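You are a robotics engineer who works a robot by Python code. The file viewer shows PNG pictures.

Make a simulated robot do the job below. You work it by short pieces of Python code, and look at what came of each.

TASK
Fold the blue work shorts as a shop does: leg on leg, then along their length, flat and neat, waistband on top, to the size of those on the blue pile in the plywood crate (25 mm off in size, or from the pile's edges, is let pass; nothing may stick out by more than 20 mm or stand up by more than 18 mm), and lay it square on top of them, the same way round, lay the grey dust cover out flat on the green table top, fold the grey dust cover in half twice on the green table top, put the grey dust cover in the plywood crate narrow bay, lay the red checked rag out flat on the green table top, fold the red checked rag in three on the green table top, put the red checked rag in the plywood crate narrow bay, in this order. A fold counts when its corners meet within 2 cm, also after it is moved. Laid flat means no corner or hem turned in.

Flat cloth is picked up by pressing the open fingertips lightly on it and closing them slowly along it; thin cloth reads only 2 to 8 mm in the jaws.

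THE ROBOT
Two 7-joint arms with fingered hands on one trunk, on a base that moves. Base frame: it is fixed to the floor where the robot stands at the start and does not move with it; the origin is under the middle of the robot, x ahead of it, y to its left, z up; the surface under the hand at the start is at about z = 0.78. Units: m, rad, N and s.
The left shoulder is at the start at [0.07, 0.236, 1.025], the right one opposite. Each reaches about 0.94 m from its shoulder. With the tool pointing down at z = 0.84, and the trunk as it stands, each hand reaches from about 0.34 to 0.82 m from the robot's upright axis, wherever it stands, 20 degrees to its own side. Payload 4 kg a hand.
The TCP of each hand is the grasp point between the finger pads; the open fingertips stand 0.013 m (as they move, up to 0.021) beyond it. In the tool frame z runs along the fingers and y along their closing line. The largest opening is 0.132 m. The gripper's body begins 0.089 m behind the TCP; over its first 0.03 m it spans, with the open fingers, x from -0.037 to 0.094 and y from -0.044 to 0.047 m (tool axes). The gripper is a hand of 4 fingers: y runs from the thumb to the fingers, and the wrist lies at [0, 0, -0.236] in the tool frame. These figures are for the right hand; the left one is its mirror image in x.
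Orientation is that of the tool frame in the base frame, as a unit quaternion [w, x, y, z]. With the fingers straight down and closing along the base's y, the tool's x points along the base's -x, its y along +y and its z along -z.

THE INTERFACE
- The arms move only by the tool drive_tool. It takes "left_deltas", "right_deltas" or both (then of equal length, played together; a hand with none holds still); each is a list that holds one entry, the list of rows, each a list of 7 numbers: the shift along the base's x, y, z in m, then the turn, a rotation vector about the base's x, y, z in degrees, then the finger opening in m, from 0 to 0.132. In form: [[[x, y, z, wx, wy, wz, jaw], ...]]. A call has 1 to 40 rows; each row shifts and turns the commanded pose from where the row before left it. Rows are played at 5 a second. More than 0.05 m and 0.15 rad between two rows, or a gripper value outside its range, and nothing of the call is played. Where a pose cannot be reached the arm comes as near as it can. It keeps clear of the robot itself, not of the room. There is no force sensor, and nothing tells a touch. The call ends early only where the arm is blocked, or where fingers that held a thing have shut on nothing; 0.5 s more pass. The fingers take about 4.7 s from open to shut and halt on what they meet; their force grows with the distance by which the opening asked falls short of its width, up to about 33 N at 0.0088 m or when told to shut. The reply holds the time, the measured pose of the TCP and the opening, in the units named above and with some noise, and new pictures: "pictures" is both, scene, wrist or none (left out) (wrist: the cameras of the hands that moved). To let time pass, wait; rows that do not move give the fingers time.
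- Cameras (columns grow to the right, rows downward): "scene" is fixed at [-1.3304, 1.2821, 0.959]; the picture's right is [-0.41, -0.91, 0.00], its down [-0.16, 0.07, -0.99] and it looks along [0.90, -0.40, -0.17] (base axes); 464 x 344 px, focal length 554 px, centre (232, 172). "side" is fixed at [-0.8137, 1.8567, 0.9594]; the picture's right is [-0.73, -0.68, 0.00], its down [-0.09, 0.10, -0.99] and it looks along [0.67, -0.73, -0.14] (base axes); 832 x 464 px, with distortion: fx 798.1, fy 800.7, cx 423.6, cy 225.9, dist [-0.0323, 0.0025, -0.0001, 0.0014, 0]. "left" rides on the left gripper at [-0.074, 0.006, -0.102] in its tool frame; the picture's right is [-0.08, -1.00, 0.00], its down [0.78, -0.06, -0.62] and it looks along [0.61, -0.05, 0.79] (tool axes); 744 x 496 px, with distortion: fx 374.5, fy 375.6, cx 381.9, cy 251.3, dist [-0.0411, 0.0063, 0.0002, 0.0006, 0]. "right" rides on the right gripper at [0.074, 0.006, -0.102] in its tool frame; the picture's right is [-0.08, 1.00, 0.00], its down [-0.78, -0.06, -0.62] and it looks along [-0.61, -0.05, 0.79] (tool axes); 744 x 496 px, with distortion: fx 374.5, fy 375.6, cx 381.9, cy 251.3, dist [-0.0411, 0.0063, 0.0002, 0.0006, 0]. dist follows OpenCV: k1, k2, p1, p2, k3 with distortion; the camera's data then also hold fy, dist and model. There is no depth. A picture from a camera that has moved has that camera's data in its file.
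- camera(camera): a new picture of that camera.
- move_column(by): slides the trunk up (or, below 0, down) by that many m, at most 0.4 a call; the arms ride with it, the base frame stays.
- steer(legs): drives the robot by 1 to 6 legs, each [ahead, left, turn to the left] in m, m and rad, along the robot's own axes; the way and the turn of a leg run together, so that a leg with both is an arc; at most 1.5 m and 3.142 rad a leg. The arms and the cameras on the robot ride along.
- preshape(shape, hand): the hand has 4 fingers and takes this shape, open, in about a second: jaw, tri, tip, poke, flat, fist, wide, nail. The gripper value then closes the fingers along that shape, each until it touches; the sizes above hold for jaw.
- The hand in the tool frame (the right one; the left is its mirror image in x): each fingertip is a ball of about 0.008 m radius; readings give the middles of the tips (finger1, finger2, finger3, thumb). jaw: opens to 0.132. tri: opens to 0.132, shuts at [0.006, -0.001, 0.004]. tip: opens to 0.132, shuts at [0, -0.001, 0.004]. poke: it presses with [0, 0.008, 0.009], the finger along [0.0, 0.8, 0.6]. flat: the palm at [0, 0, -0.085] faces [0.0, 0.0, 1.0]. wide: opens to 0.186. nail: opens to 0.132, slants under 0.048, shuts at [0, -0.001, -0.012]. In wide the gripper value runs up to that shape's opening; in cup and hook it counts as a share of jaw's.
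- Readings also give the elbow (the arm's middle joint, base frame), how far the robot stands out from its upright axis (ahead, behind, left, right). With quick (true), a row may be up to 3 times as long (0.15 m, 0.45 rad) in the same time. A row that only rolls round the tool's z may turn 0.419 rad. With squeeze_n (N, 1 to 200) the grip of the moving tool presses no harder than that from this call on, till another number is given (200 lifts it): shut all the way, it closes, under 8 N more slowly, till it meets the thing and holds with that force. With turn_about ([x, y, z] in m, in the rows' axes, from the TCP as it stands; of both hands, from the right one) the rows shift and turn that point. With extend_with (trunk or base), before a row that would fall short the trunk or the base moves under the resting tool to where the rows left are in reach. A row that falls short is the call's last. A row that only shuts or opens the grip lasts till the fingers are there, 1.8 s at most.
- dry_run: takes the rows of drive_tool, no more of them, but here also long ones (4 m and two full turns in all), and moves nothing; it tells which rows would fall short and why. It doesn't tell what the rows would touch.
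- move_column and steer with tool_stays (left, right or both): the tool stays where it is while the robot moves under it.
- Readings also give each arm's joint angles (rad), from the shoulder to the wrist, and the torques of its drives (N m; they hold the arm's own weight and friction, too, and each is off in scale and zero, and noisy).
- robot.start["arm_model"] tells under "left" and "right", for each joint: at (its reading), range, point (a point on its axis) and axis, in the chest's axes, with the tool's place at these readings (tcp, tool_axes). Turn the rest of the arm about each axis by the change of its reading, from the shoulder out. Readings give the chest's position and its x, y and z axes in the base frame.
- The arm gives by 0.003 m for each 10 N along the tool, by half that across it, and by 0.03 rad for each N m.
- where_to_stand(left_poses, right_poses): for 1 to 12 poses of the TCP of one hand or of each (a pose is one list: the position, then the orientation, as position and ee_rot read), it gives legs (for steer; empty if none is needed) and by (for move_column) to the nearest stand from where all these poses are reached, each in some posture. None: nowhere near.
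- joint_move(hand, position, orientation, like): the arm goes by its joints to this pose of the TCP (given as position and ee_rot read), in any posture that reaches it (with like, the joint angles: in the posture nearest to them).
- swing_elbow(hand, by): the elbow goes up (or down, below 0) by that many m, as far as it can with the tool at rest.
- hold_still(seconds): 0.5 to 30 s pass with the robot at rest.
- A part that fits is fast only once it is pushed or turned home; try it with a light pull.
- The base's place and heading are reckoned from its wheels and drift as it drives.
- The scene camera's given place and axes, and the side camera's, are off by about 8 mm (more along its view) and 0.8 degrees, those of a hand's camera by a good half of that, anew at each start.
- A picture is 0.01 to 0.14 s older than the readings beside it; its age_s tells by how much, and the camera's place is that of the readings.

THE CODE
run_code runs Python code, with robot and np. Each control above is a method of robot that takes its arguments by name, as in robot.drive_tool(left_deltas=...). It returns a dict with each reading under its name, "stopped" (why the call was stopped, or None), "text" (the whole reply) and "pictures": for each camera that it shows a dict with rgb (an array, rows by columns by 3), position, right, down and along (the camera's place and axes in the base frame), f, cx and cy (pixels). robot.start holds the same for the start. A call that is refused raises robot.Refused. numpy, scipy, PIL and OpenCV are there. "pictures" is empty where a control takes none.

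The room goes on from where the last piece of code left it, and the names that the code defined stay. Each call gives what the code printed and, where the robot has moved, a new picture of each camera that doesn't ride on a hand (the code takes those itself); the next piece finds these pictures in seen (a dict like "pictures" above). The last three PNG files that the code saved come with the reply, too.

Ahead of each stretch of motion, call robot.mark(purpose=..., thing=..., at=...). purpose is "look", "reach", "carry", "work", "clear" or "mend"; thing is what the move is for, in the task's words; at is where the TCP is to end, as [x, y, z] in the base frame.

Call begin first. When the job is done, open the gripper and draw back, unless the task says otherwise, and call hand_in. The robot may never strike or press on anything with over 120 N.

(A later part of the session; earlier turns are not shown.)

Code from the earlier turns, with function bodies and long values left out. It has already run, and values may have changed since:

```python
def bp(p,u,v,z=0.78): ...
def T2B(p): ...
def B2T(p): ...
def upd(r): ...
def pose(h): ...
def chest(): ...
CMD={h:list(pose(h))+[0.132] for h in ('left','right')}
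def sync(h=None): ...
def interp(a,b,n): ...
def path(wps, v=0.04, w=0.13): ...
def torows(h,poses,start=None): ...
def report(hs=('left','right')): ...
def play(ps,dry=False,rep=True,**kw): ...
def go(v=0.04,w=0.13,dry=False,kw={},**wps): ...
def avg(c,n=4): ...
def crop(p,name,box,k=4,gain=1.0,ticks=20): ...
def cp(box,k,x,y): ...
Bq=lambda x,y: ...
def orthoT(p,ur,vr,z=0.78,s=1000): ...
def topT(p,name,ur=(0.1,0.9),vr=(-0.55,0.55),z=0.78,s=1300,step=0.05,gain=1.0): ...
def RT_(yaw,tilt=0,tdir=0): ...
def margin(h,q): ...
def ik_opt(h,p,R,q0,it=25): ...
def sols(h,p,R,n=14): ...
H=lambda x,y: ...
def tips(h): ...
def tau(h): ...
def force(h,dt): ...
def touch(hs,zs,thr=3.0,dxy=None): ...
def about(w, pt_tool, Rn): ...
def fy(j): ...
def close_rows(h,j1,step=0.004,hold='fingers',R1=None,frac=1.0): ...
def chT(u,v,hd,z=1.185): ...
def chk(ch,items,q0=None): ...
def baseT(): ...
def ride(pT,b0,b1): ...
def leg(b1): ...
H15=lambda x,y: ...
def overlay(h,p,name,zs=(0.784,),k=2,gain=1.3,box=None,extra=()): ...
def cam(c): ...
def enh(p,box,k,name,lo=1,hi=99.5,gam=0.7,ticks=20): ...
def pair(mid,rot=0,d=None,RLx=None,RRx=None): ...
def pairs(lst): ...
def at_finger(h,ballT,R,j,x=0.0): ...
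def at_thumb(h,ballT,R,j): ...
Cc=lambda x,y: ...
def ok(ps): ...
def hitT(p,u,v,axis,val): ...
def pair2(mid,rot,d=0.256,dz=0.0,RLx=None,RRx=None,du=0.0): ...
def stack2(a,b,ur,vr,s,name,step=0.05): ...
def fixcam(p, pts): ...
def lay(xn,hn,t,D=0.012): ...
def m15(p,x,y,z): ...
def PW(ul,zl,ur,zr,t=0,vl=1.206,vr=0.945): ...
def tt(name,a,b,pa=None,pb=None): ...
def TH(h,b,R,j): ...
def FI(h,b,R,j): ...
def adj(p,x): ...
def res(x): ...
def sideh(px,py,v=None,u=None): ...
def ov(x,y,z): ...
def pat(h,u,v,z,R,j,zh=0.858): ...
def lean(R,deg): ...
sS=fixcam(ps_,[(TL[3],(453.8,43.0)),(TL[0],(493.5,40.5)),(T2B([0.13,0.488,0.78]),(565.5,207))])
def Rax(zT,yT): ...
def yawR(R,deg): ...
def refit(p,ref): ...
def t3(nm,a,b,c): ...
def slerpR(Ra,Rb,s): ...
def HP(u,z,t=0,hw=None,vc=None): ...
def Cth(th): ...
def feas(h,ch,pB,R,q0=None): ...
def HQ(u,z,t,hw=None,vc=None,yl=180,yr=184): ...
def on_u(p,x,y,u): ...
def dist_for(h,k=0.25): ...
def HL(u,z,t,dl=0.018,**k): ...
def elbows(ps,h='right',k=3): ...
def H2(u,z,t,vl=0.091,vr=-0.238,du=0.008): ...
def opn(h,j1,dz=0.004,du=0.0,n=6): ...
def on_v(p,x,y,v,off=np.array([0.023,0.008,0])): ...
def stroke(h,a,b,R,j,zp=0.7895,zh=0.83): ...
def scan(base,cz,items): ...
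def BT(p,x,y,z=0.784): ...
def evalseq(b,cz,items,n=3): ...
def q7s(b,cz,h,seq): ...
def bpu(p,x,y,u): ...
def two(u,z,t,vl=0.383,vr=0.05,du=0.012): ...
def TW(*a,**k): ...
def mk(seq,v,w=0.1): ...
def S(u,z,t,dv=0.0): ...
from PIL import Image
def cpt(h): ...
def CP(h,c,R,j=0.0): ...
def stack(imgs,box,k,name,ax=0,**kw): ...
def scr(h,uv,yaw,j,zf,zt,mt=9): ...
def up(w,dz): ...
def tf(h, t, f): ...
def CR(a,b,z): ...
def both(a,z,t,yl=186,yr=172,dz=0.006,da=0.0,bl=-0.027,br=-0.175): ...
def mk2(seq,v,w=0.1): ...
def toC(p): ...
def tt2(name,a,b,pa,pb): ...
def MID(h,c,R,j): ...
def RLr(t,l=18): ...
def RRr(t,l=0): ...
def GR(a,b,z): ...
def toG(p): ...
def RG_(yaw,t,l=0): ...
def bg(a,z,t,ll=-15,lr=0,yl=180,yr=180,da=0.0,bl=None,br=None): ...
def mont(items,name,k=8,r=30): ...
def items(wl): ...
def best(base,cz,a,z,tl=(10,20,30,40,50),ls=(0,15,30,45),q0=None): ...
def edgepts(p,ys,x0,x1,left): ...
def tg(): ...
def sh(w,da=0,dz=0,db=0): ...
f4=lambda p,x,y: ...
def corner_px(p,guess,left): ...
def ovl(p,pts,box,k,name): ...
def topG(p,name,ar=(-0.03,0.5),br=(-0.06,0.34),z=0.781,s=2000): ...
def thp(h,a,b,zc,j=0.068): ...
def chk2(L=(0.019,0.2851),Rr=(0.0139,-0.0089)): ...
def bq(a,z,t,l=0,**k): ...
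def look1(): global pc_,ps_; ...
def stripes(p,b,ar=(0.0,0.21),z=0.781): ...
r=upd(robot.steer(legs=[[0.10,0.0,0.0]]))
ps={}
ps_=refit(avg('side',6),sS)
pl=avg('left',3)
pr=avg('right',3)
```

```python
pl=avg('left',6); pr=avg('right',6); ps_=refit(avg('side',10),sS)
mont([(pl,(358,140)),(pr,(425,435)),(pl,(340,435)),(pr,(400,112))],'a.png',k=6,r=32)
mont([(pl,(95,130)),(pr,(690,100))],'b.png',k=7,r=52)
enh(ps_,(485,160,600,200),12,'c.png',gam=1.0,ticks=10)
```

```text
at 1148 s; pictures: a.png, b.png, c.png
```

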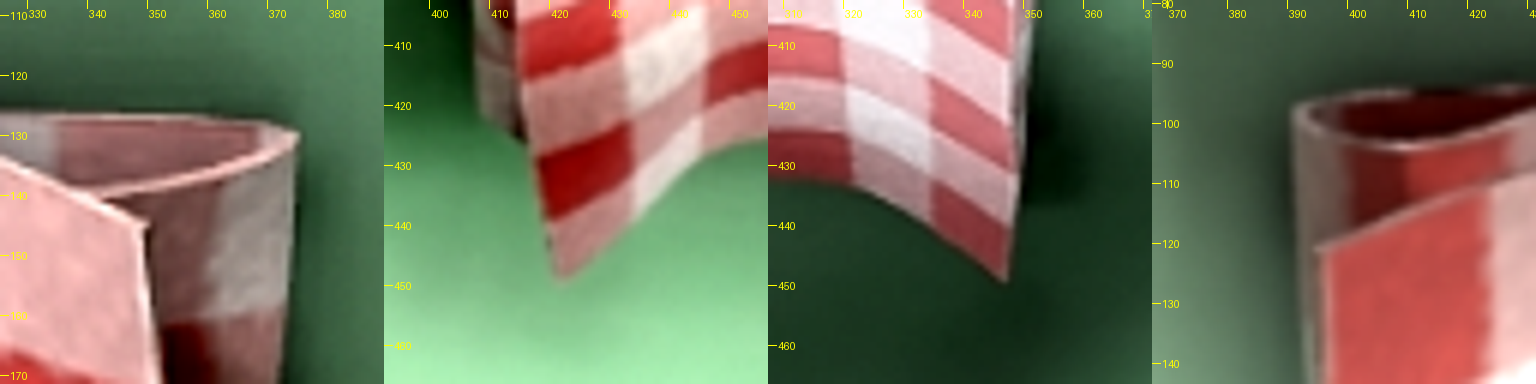

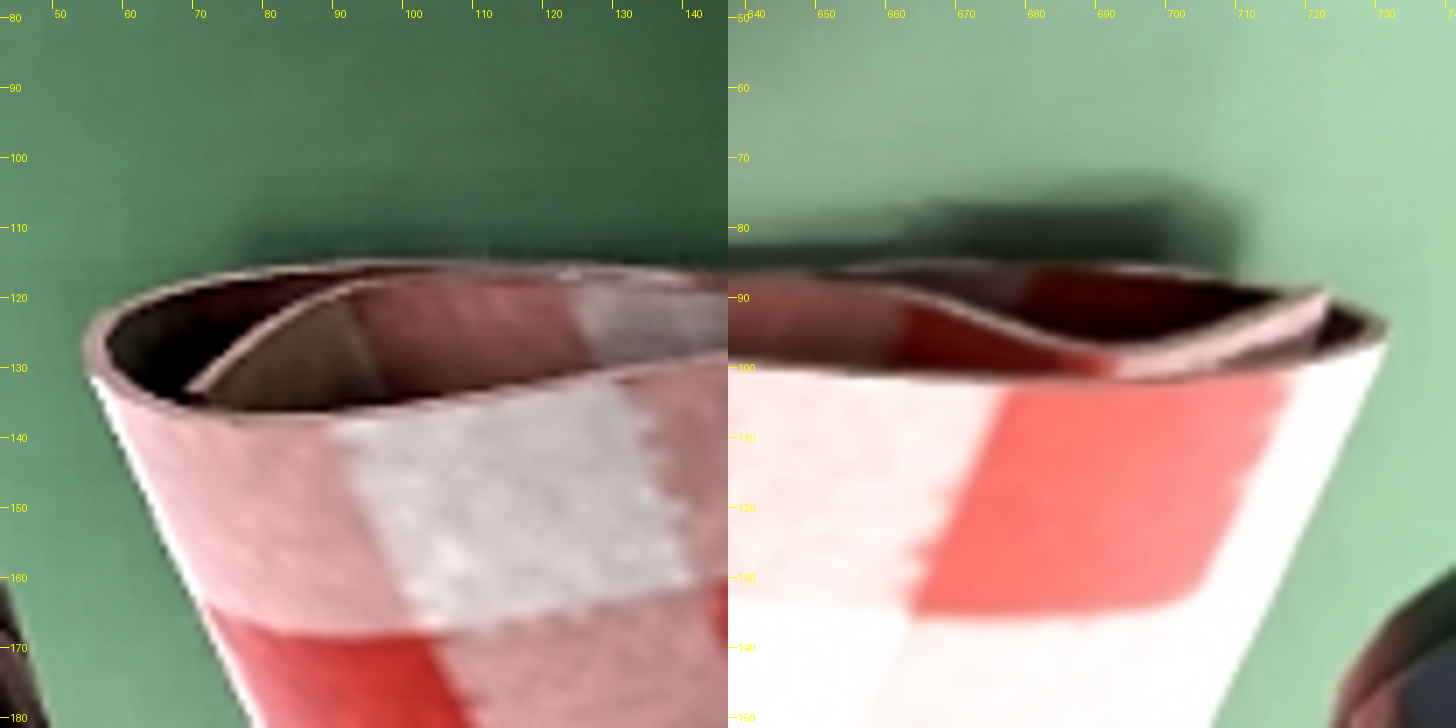

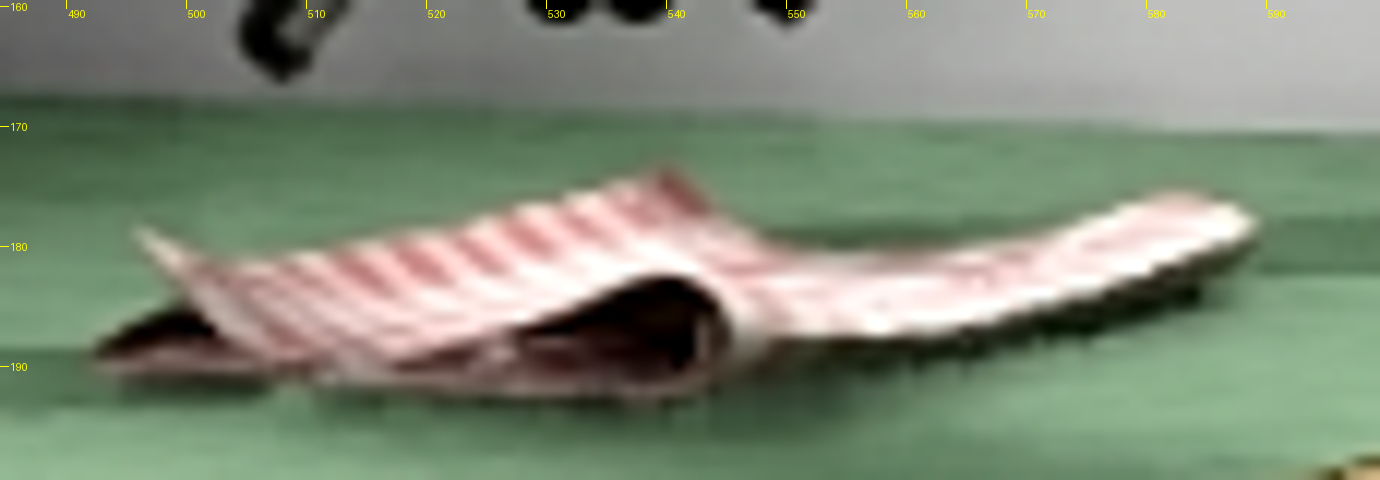

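```python
for nm,a,b in (('topL',(349.7,144.5),(421.3,449.5)),('topR',(346.8,449),(394.3,120.5)),('foldL',(374.5,130),(407.3,421.5))):
    X=tt(nm,a,b); print('   G',toG(B2T(X)))
for z in (0.784,0.79,0.795): print(z,'foldR',toG(B2T(bp(pr,390.5,98,z))),'nearL',toG(B2T(bp(pl,54,127,z))),'nearR',toG(B2T(bp(pr,731,94,z))),'inL',toG(B2T(bp(pl,69,133,z))),'inR',toG(B2T(bp(pr,723,89,z))))
```

```text
topL [0.389 0.221 0.803] [array([-1.7, -0.1]), array([-0.8, -0.1])]
   G [0.269 0.29  0.803]
topR [ 0.378 -0.075  0.797] [array([1.5, 0.1]), array([ 3.2, -0.2])]
   G [ 0.275 -0.006  0.797]
foldL [0.401 0.218 0.778] [array([-0.4, -0. ]), array([-0.2, -0. ])]
   G [0.282 0.287 0.778]
0.784 foldR [ 0.278 -0.012  0.784] nearL [0.137 0.285 0.784] nearR [ 0.132 -0.007  0.784] inL [0.143 0.282 0.784] inR [ 0.136 -0.009  0.784]
0.79 foldR [ 0.278 -0.014  0.79 ] nearL [0.142 0.287 0.79 ] nearR [ 0.136 -0.009  0.79 ] inL [0.147 0.285 0.79 ] inR [ 0.14  -0.011  0.79 ]
0.795 foldR [ 0.277 -0.015  0.795] nearL [0.146 0.289 0.795] nearR [ 0.14  -0.011  0.795] inL [0.151 0.287 0.795] inR [ 0.144 -0.013  0.795]
at 1148 s; pictures: none, as the robot has not moved
```

```python
robot.mark(purpose='work',thing='red checked rag',at=list(map(float,T2B(GR(0.30,0.277,0.797)))))
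R4=RG_(180,4,0)
e={'left':[FI('left',GR(0.257,0.277,0.818),R4,0.056),FI('left',GR(0.265,0.277,0.803),R4,0.056),FI('left',GR(0.268,0.277,0.793),R4,0.058)],
   'right':[FI('right',GR(0.260,0.002,0.816),R4,0.056),FI('right',GR(0.266,0.001,0.803),R4,0.056),FI('right',GR(0.267,0.001,0.793),R4,0.058)]}
play(path(e,v=[0.012,0.006,0.004]),rep=False); tg()
z0=CMD['left'][0][2]
touch(['left','right'],[z0-0.0025,z0-0.0045],thr=3.5); tg()
ps_=refit(avg('side',6),sS); enh(ps_,(485,160,600,200),12,'a.png',gam=1.0,ticks=10)
pl=avg('left',3); pr=avg('right',3)
mont([(pl,(230,220)),(pr,(520,220))],'c.png',k=3,r=120)
```

```text
left [[0.268, 0.277, 0.7941], [0.342, 0.277, 0.7999]] 0.0572 [ 0.0003 -0.0387  0.0037]
right [[0.266, 0.002, 0.7941], [0.342, 0.002, 0.8007]] 0.0572 [ 0.0003 -0.0387  0.0041]
left cmd 0.7980339315429598 z 0.7987 F [-1.   0.1  1.5] tipz [-0.0116  0.0043 -0.0093  0.0037] jaw 0.0572
right cmd 0.7980339315429598 z 0.8002 F [-0.6 -0.6  2.1] tipz [-0.0126  0.0049 -0.0115  0.0041] jaw 0.0567
left cmd 0.7960339315429598 z 0.7976 F [-1.   0.2  2.5] tipz [-0.0116  0.0043 -0.0093  0.0037] jaw 0.0572
right cmd 0.7960339315429598 z 0.7995 F [0.6 0.5 3.2] tipz [-0.0126  0.0049 -0.0115  0.0041] jaw 0.0562
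left [[0.267, 0.278, 0.7908], [0.342, 0.277, 0.7966]] 0.0572 [ 0.0003 -0.0387  0.0037]
right [[0.267, 0.002, 0.7921], [0.341, 0.002, 0.7981]] 0.0562 [ 0.0003 -0.0387  0.0041]
at 1153 s; pictures: scene, side, a.png, c.png
```

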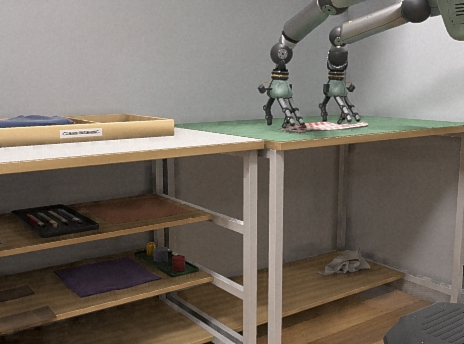

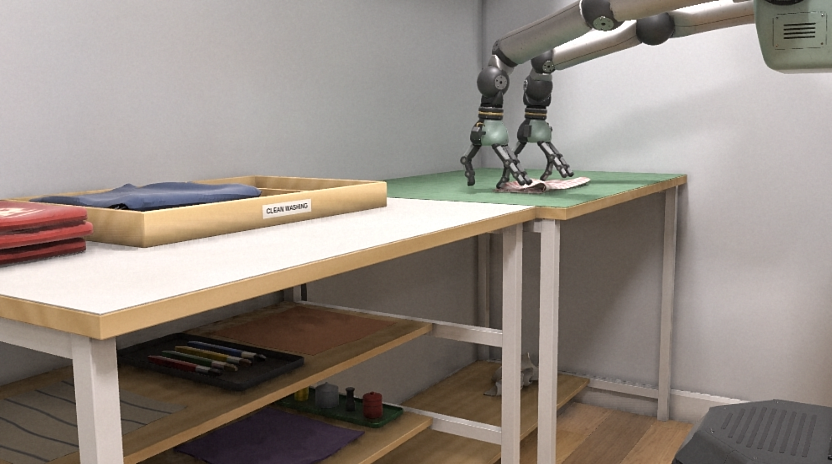

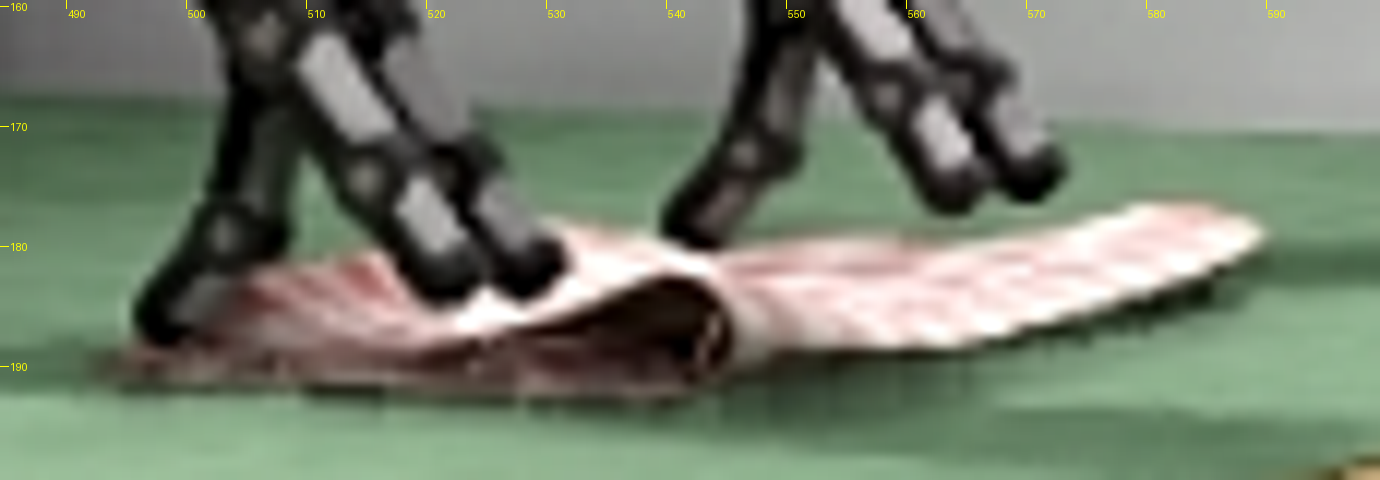

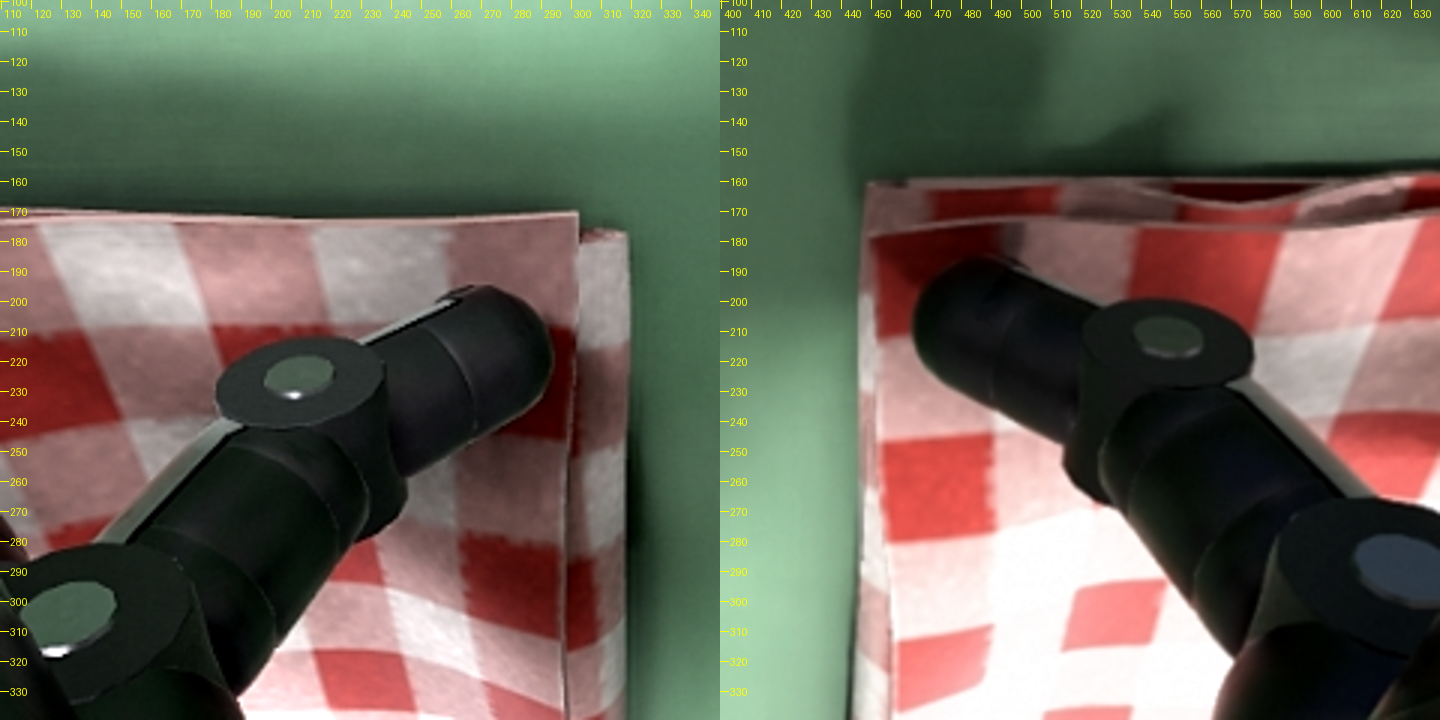

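```python
robot.mark(purpose='reach',thing='red checked rag',at=list(map(float,T2B(GR(0.15,0.272,0.80)))))
R0=RG_(180,0,0)
e={h:[sh(CMD[h],0,0.012),sh(CMD[h],-0.008,0.036),MID(h,GR(0.23,b,0.848),R0,0.058),MID(h,GR(0.16,b,0.842),R0,0.058)] for h,b in (('left',0.272),('right',0.006))}
play(path(e,v=[0.006,0.013,0.02,0.02]),rep=False); tg()
upd(robot.hold_still(seconds=1.0))
ps_=refit(avg('side',8),sS); enh(ps_,(485,160,600,200),12,'a.png',gam=1.0,ticks=10)
pl=avg('left',4); pr=avg('right',4)
Image.fromarray(np.concatenate([pl['rgb'],pr['rgb']],1)).save('c.png')
```

```text
left [[0.121, 0.272, 0.8421], [0.197, 0.272, 0.8439]] 0.0578 [ 0.0003 -0.0387  0.0037]
right [[0.121, 0.008, 0.8431], [0.197, 0.007, 0.8443]] 0.0576 [ 0.0003 -0.0387  0.0041]
at 1157 s; pictures: scene, side, a.png, c.png
```

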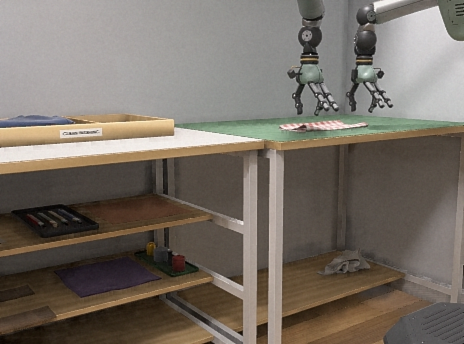

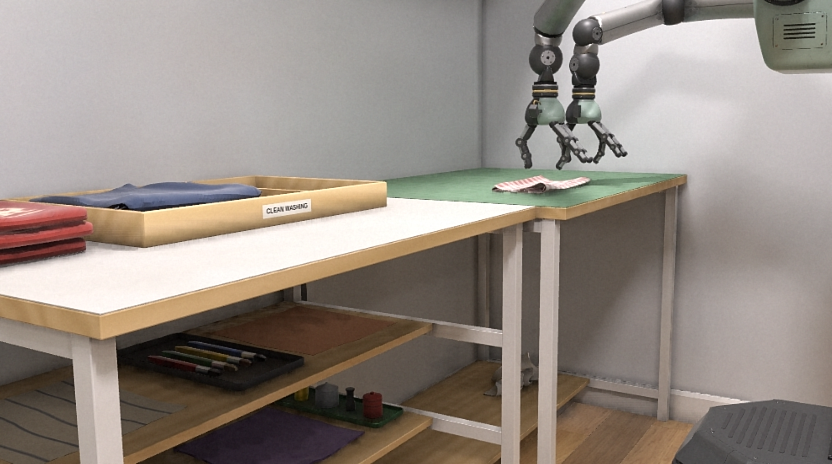

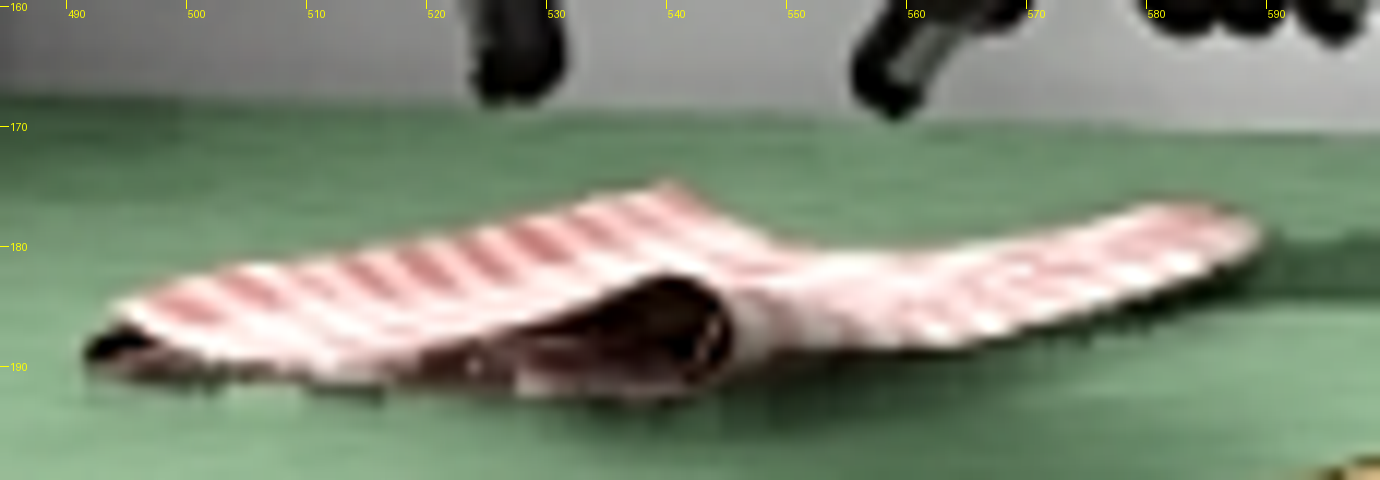

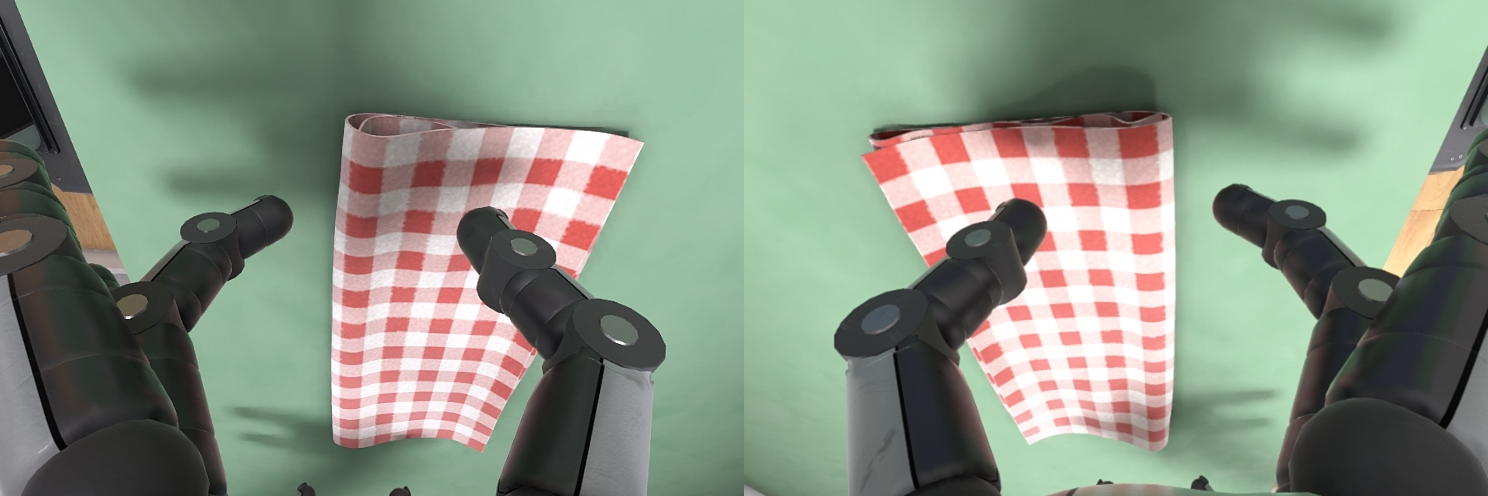

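```python
mont([(pl,(632,140)),(pr,(292,435)),(pl,(478,440)),(pr,(128,146))],'a.png',k=7,r=26)
mont([(pl,(385,130)),(pr,(390,130)),(pl,(365,425)),(pr,(395,425))],'b.png',k=4,r=48)
```

```text
at 1157 s; pictures: a.png, b.png
```

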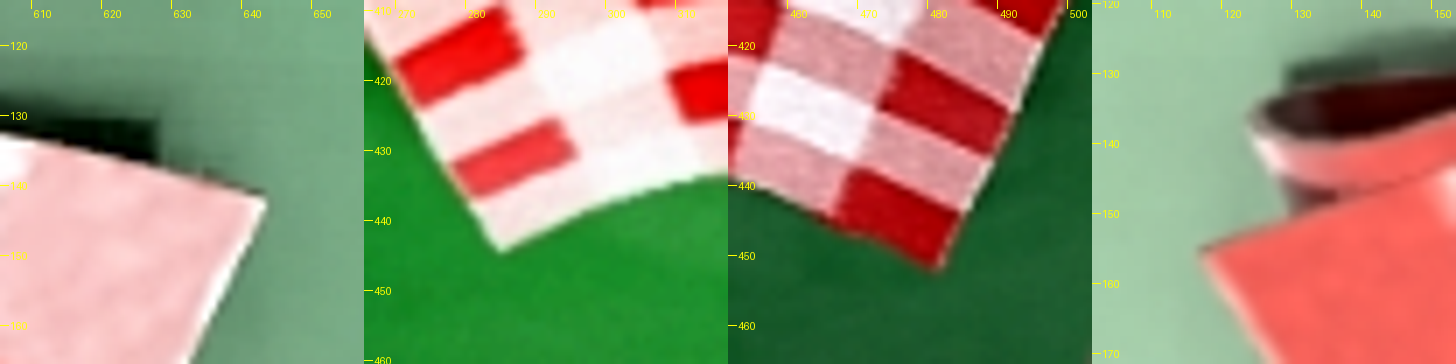

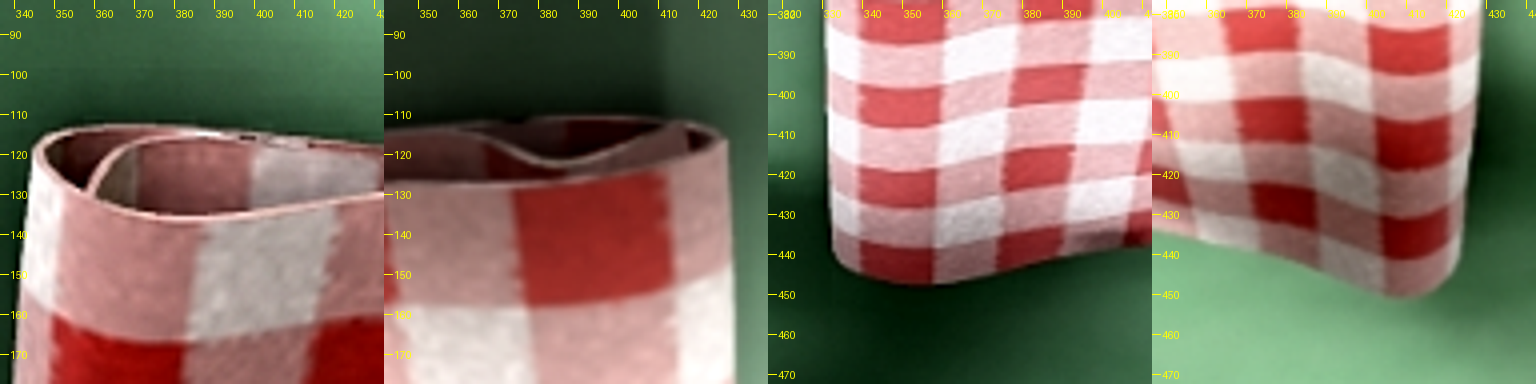

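```python
for nm,a,b in (('topL',(643,142),(283,444)),('topR',(481.5,451.5),(117,155)),('Lroll s135',(349.5,127),(420.5,445)),('Lroll s120',(388,137),(404,450)),('Lroll s105',(420,132),(387,442)),('Rroll s135',(338.5,443),(411,124)),('Rroll s120',(358,447),(373,127))):
    X=tt(nm,a,b); print('   G',toG(B2T(X)))
for z in (0.786,0.79): print(z,'apexL',toG(B2T(bp(pl,343.5,121,z))),'apexR',toG(B2T(bp(pr,426,117,z))),'innerL',toG(B2T(bp(pl,358,129,z+0.004))),'innerR',toG(B2T(bp(pr,415,112,z))))
```

```text
topL [0.395 0.222 0.789] [array([-1.3, -0.3]), array([-0.5,  0.4])]
   G [0.275 0.291 0.789]
topR [ 0.379 -0.073  0.796] [array([2. , 1.4]), array([ 4.8, -1.4])]
   G [ 0.275 -0.005  0.796]
Lroll s135 [0.264 0.227 0.795] [array([-1., -0.]), array([-0.5,  0. ])]
   G [0.144 0.288 0.795]
Lroll s120 [0.28  0.225 0.799] [array([-2.1, -0.2]), array([-1. ,  0.1])]
   G [0.16  0.287 0.799]
Lroll s105 [0.295 0.224 0.791] [array([-0.2, -0. ]), array([-0.1,  0. ])]
   G [0.175 0.287 0.791]
Rroll s135 [ 0.246 -0.067  0.791] [array([ 1.8, -0. ]), array([ 3.7, -0.2])]
   G [ 0.143 -0.006  0.791]
Rroll s120 [ 0.263 -0.069  0.793] [array([1. , 0.1]), array([ 2. , -0.2])]
   G [ 0.16  -0.007  0.793]
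0.786 apexL [0.142 0.288 0.786] apexR [ 0.137 -0.007  0.786] innerL [0.148 0.286 0.79 ] innerR [ 0.142 -0.009  0.786]
0.79 apexL [0.142 0.289 0.79 ] apexR [ 0.138 -0.008  0.79 ] innerL [0.148 0.288 0.794] innerR [ 0.142 -0.011  0.79 ]
at 1157 s; pictures: none, as the robot has not moved
```

```python
ap={'left':0.141,'right':0.137}; bq_={'left':0.270,'right':0.011}
def fin(h,fa,fz,tz=0.7925,ta=0.034): return tf(h,GR(ap[h]+ta,bq_[h],tz),GR(ap[h]+fa,bq_[h],fz))
e={h:[fin(h,-0.024,0.812,0.816,0.040),fin(h,-0.022,0.797,0.801,0.037),fin(h,-0.020,0.7890,0.7925,0.035)] for h in ap}
t0={h:tau(h) for h in CMD}
play(path(e,v=[0.012,0.007,0.004]),rep=False); tg()
print({h:np.round(force(h,tau(h)-t0[h]),1) for h in CMD})
def look2():
    global pl,pr,ps_
    pl=avg('left',3); pr=avg('right',3)
    a=[];
    for p,box in ((pl,(270,130,490,290)),(pr,(270,120,490,280))):
        enh(p,box,3,'_t.png',gam=0.7); a.append(np.array(Image.open('_t.png')))
    import os; os.remove('_t.png'); Image.fromarray(np.hstack(a)).save('a.png')
    ps_=refit(avg('side',8),sS); enh(ps_,(485,150,610,200),10,'b.png',gam=0.9,ticks=10)
look2()
```

```text
left [[0.121, 0.27, 0.7894], [0.174, 0.27, 0.7926]] 0.0376 [-0.0001 -0.028   0.005 ]
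right [[0.116, 0.012, 0.791], [0.169, 0.012, 0.7946]] 0.0374 [-0.0001 -0.0276  0.0033]
{'left': array([ 1.4, -0.3, -0.7]), 'right': array([ 1.5, -0. , -0.4])}
at 1160 s; pictures: scene, side, a.png, b.png
```

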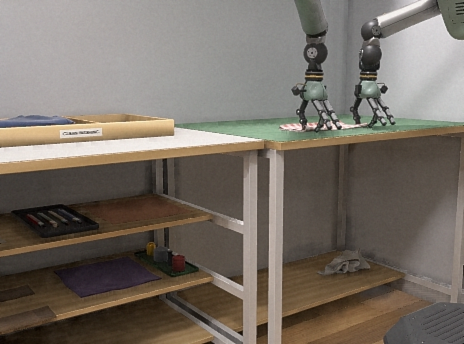

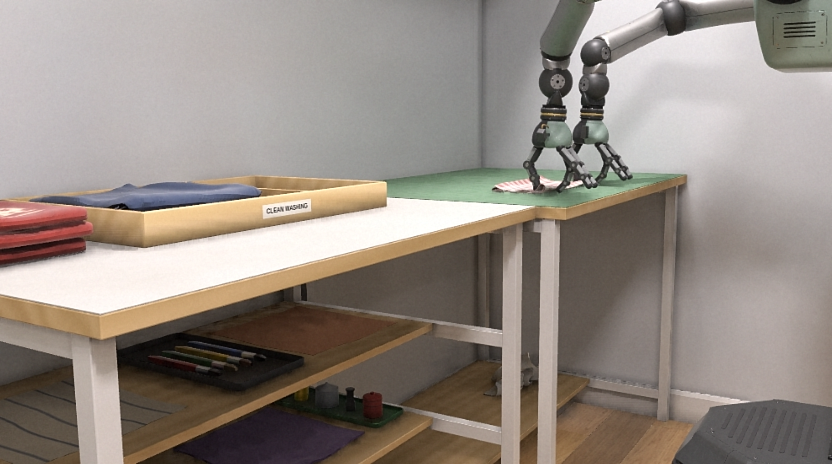

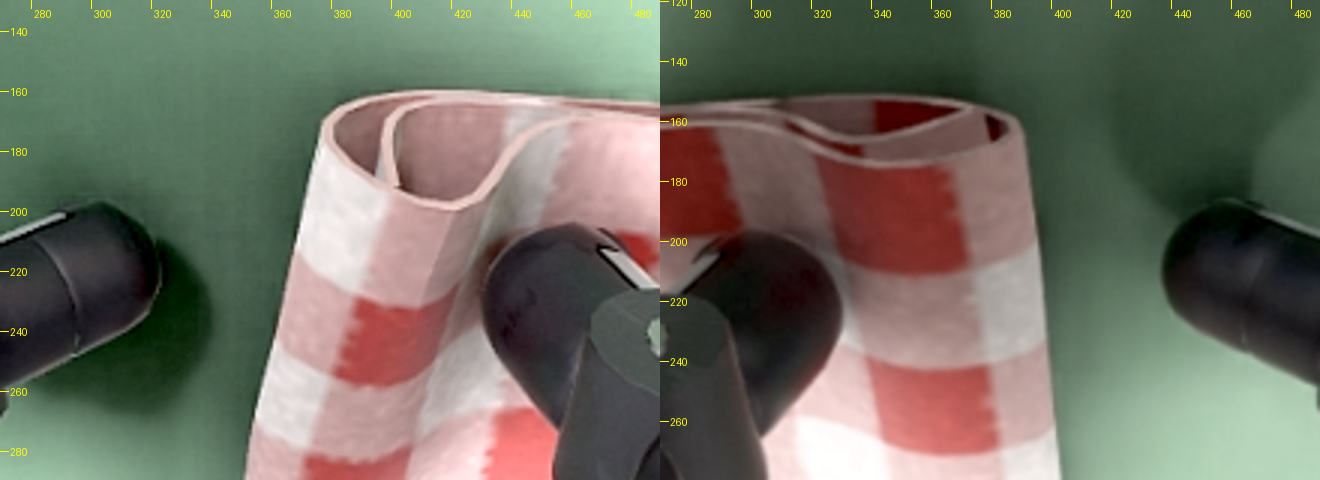

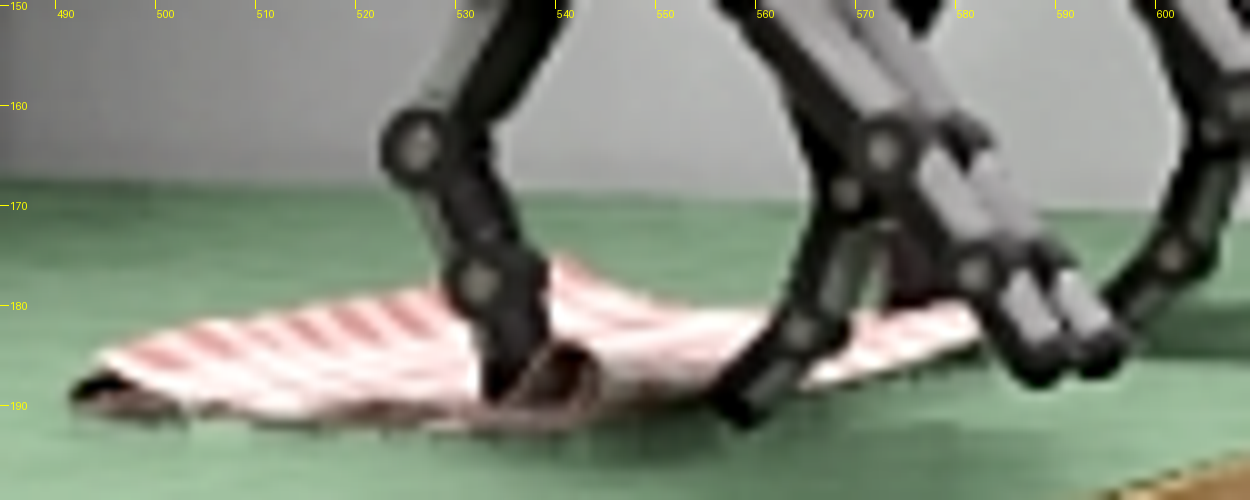

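```python
dz={'left':0.0,'right':-0.0015}
def fin(h,fa,fz,tz=0.7925,ta=0.034): return tf(h,GR(ap[h]+ta,bq_[h],tz+dz[h]),GR(ap[h]+fa,bq_[h],fz+dz[h]))
e={h:[fin(h,-0.012,0.789,0.7922),fin(h,-0.005,0.789,0.7922),fin(h,-0.001,0.794,0.7922),fin(h,0.003,0.800,0.7922)] for h in ap}
play(path(e,v=0.003,w=0.06),rep=False); tg(); look2()
```

```text
left [[0.143, 0.27, 0.8013], [0.173, 0.27, 0.7937]] 0.014 [-0.0001 -0.0169  0.0035]
right [[0.138, 0.012, 0.8], [0.169, 0.012, 0.794]] 0.013 [ 0.0003 -0.0161  0.0035]
at 1163 s; pictures: scene, side, a.png, b.png
```

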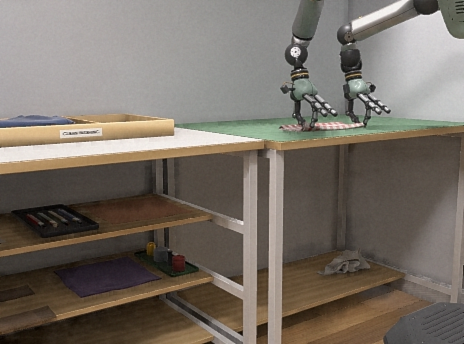

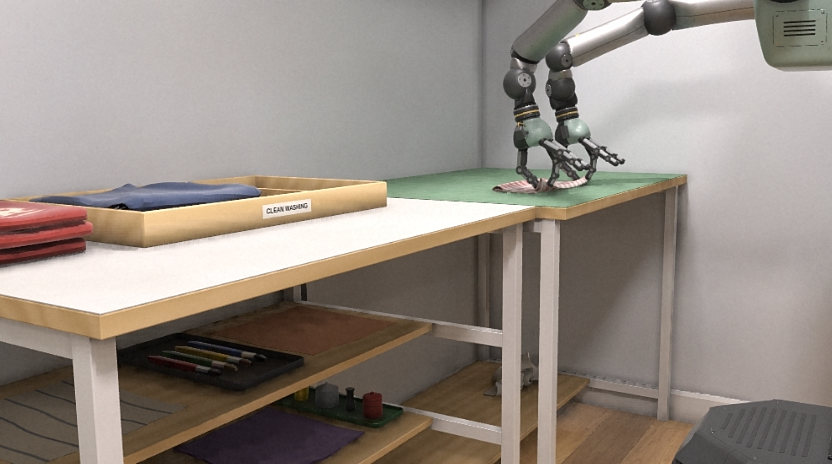

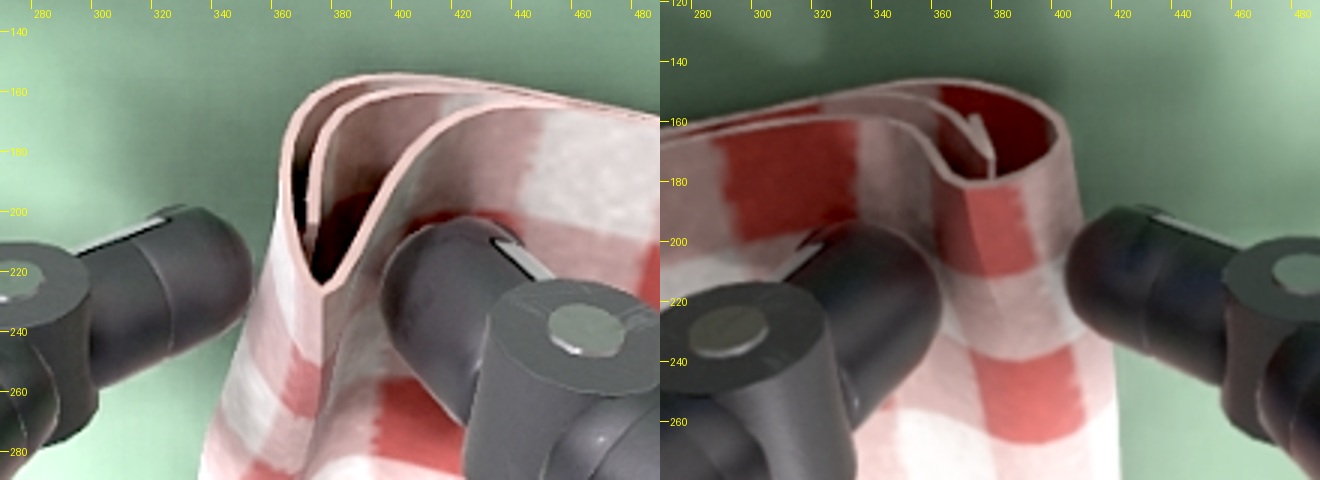

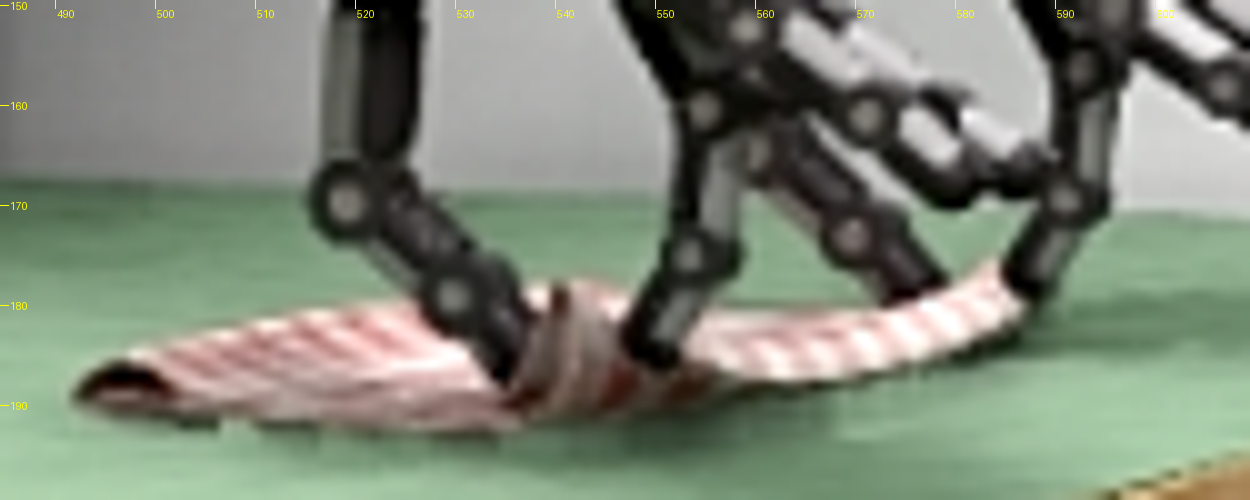

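```python
e={h:[fin(h,0.005,0.796,0.7925),fin(h,0.008,0.7925,0.7925)] for h in ap}
play(path(e,v=0.003,w=0.06),rep=False); tg(); look2()
```

```text
left [[0.151, 0.27, 0.7956], [0.17, 0.269, 0.7959]] 0.0099 [ 0.0006 -0.0105  0.002 ]
right [[0.142, 0.011, 0.7925], [0.169, 0.012, 0.7931]] 0.0079 [-0.0005 -0.0141  0.0043]
at 1164 s; pictures: scene, side, a.png, b.png
```

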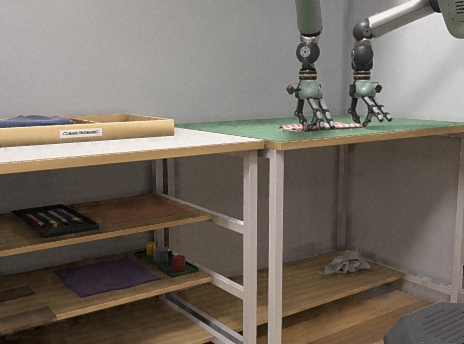

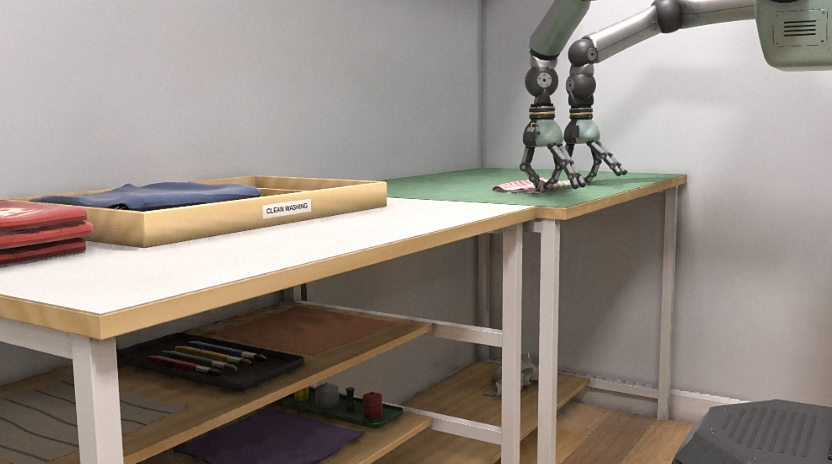

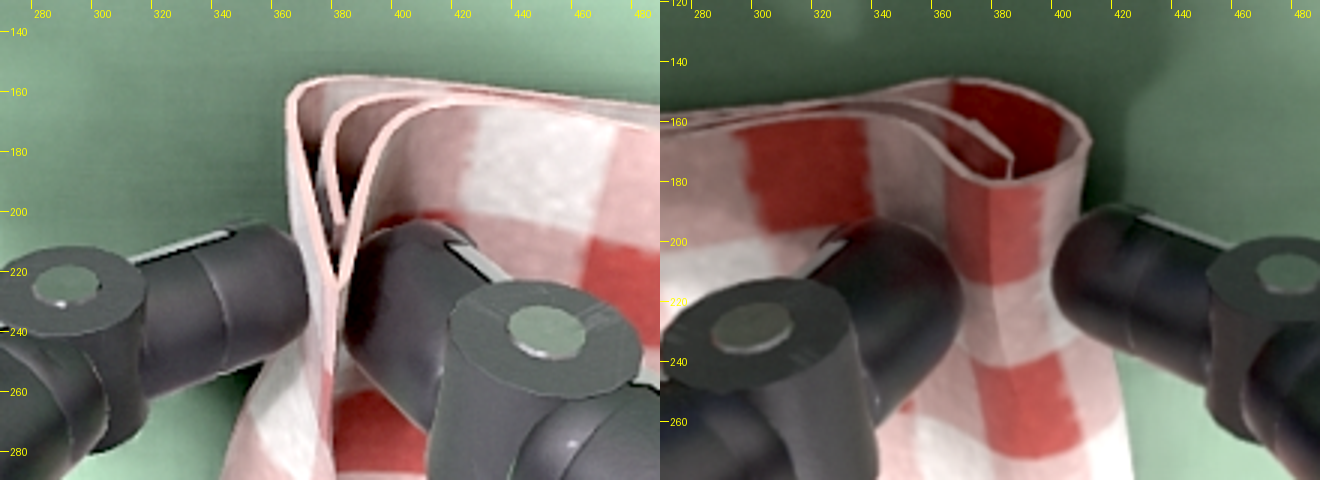

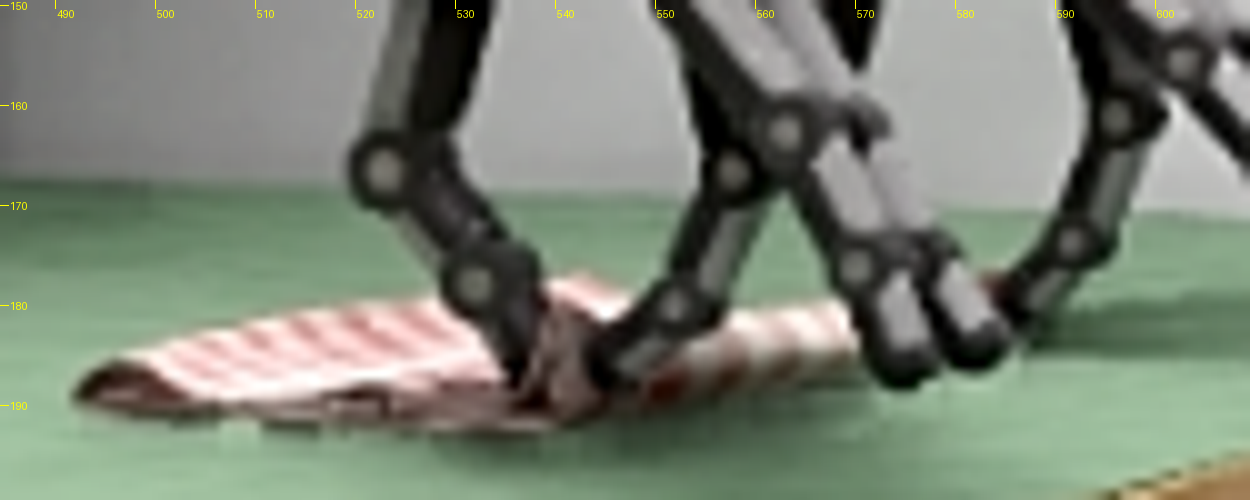

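```python
CMD['left'][2]=0.0
w=fin('right',0.0165,0.7965,0.7925); w=(w[0],w[1],0.0)
e={'right':[fin('right',0.011,0.7965,0.7925),w,w]}
ps=path(e,v=0.003,w=0.06); ps['left']=[tuple(CMD['left'])]*len(ps['right'])
play(ps,rep=False); tg(); look2()
```

```text
left [[0.151, 0.27, 0.7957], [0.17, 0.27, 0.7952]] 0.0077 [ 0.0002 -0.0107  0.0028]
right [[0.151, 0.013, 0.7983], [0.17, 0.013, 0.7959]] 0.005 [ 0.0001 -0.0091  0.0022]
at 1166 s; pictures: scene, side, a.png, b.png
```

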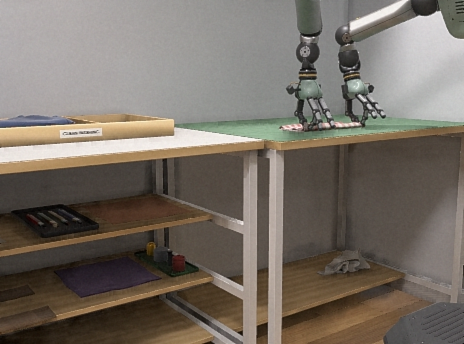

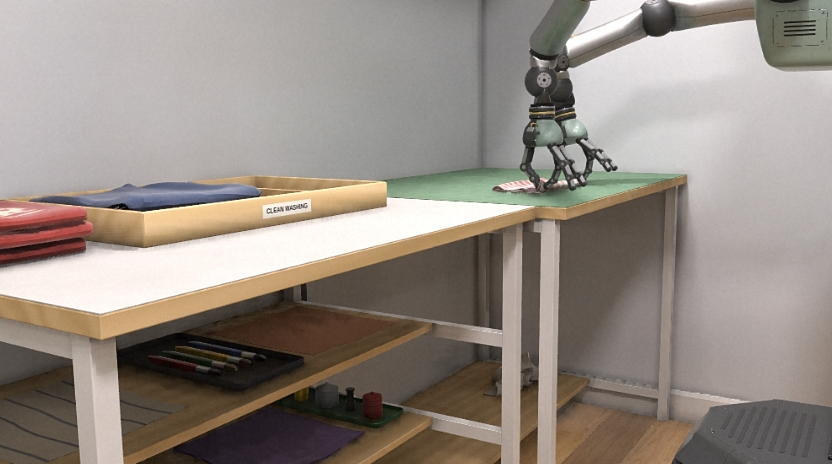

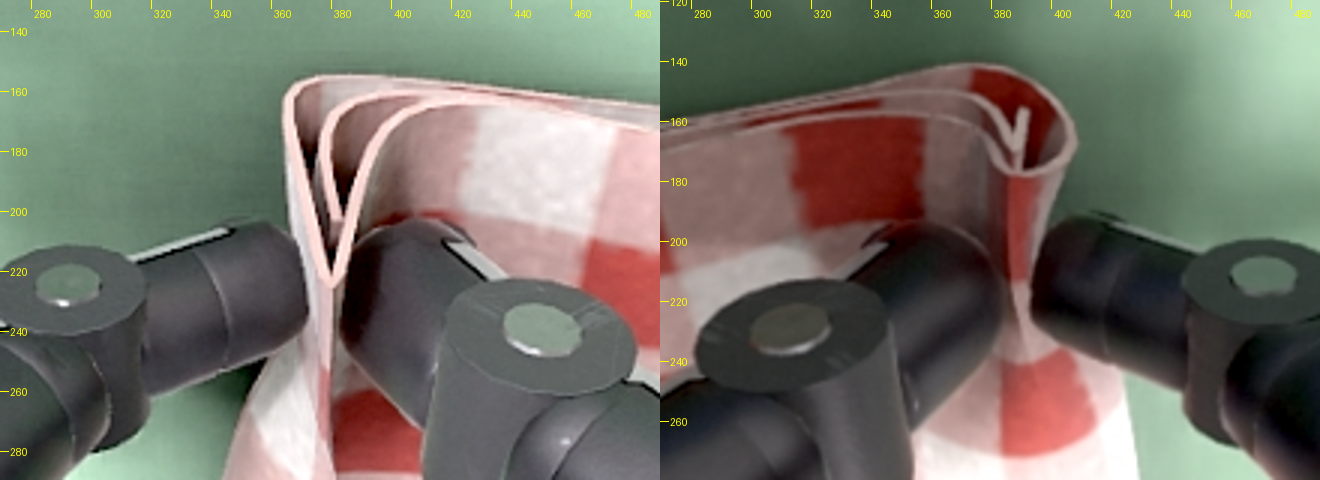

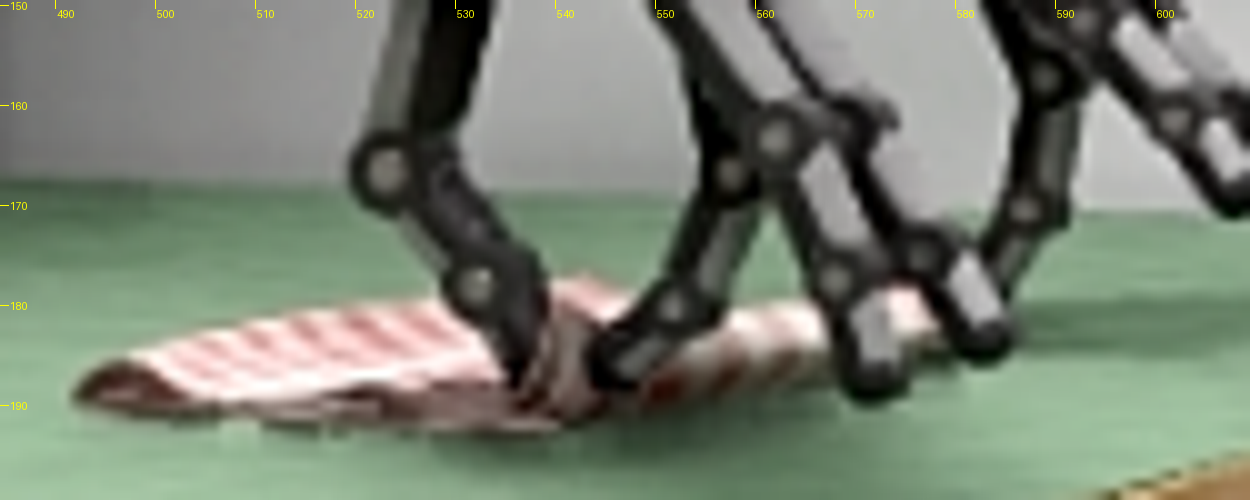

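```python
OFF={h:cpt(h) for h in CMD}
c0={h:toG(B2T(pose(h)[0]+pose(h)[1]@OFF[h])) for h in CMD}; print(c0)
BL,BR=0.2705,0.012
robot.mark(purpose='carry',thing='red checked rag',at=list(map(float,T2B([0.6,0.68,0.83]))))
ps=mk2([bq(0.163,0.815,0,0),bq(0.175,0.85,3,0)],[0.006,0.009],w=0.06)
play(ps,rep=False); tg()
pl=avg('left',3); pr=avg('right',3)
a=[]
for p,box in ((pl,(320,60,580,270)),(pr,(180,60,440,270))):
    enh(p,box,3,'_t.png',gam=0.7); a.append(np.array(Image.open('_t.png')))
import os; os.remove('_t.png'); Image.fromarray(np.hstack(a)).save('a.png')
ps_=refit(avg('side',8),sS); enh(ps_,(485,140,610,200),10,'b.png',gam=0.9,ticks=10)
```

```text
{'left': array([0.161, 0.27 , 0.795]), 'right': array([0.16 , 0.013, 0.797])}
left [[0.164, 0.27, 0.8512], [0.183, 0.27, 0.8525]] 0.0077 [ 0.0002 -0.0107  0.0028]
right [[0.165, 0.012, 0.85], [0.184, 0.013, 0.8529]] 0.0045 [-0.0006 -0.0093  0.0031]
at 1168 s; pictures: scene, side, a.png, b.png
```

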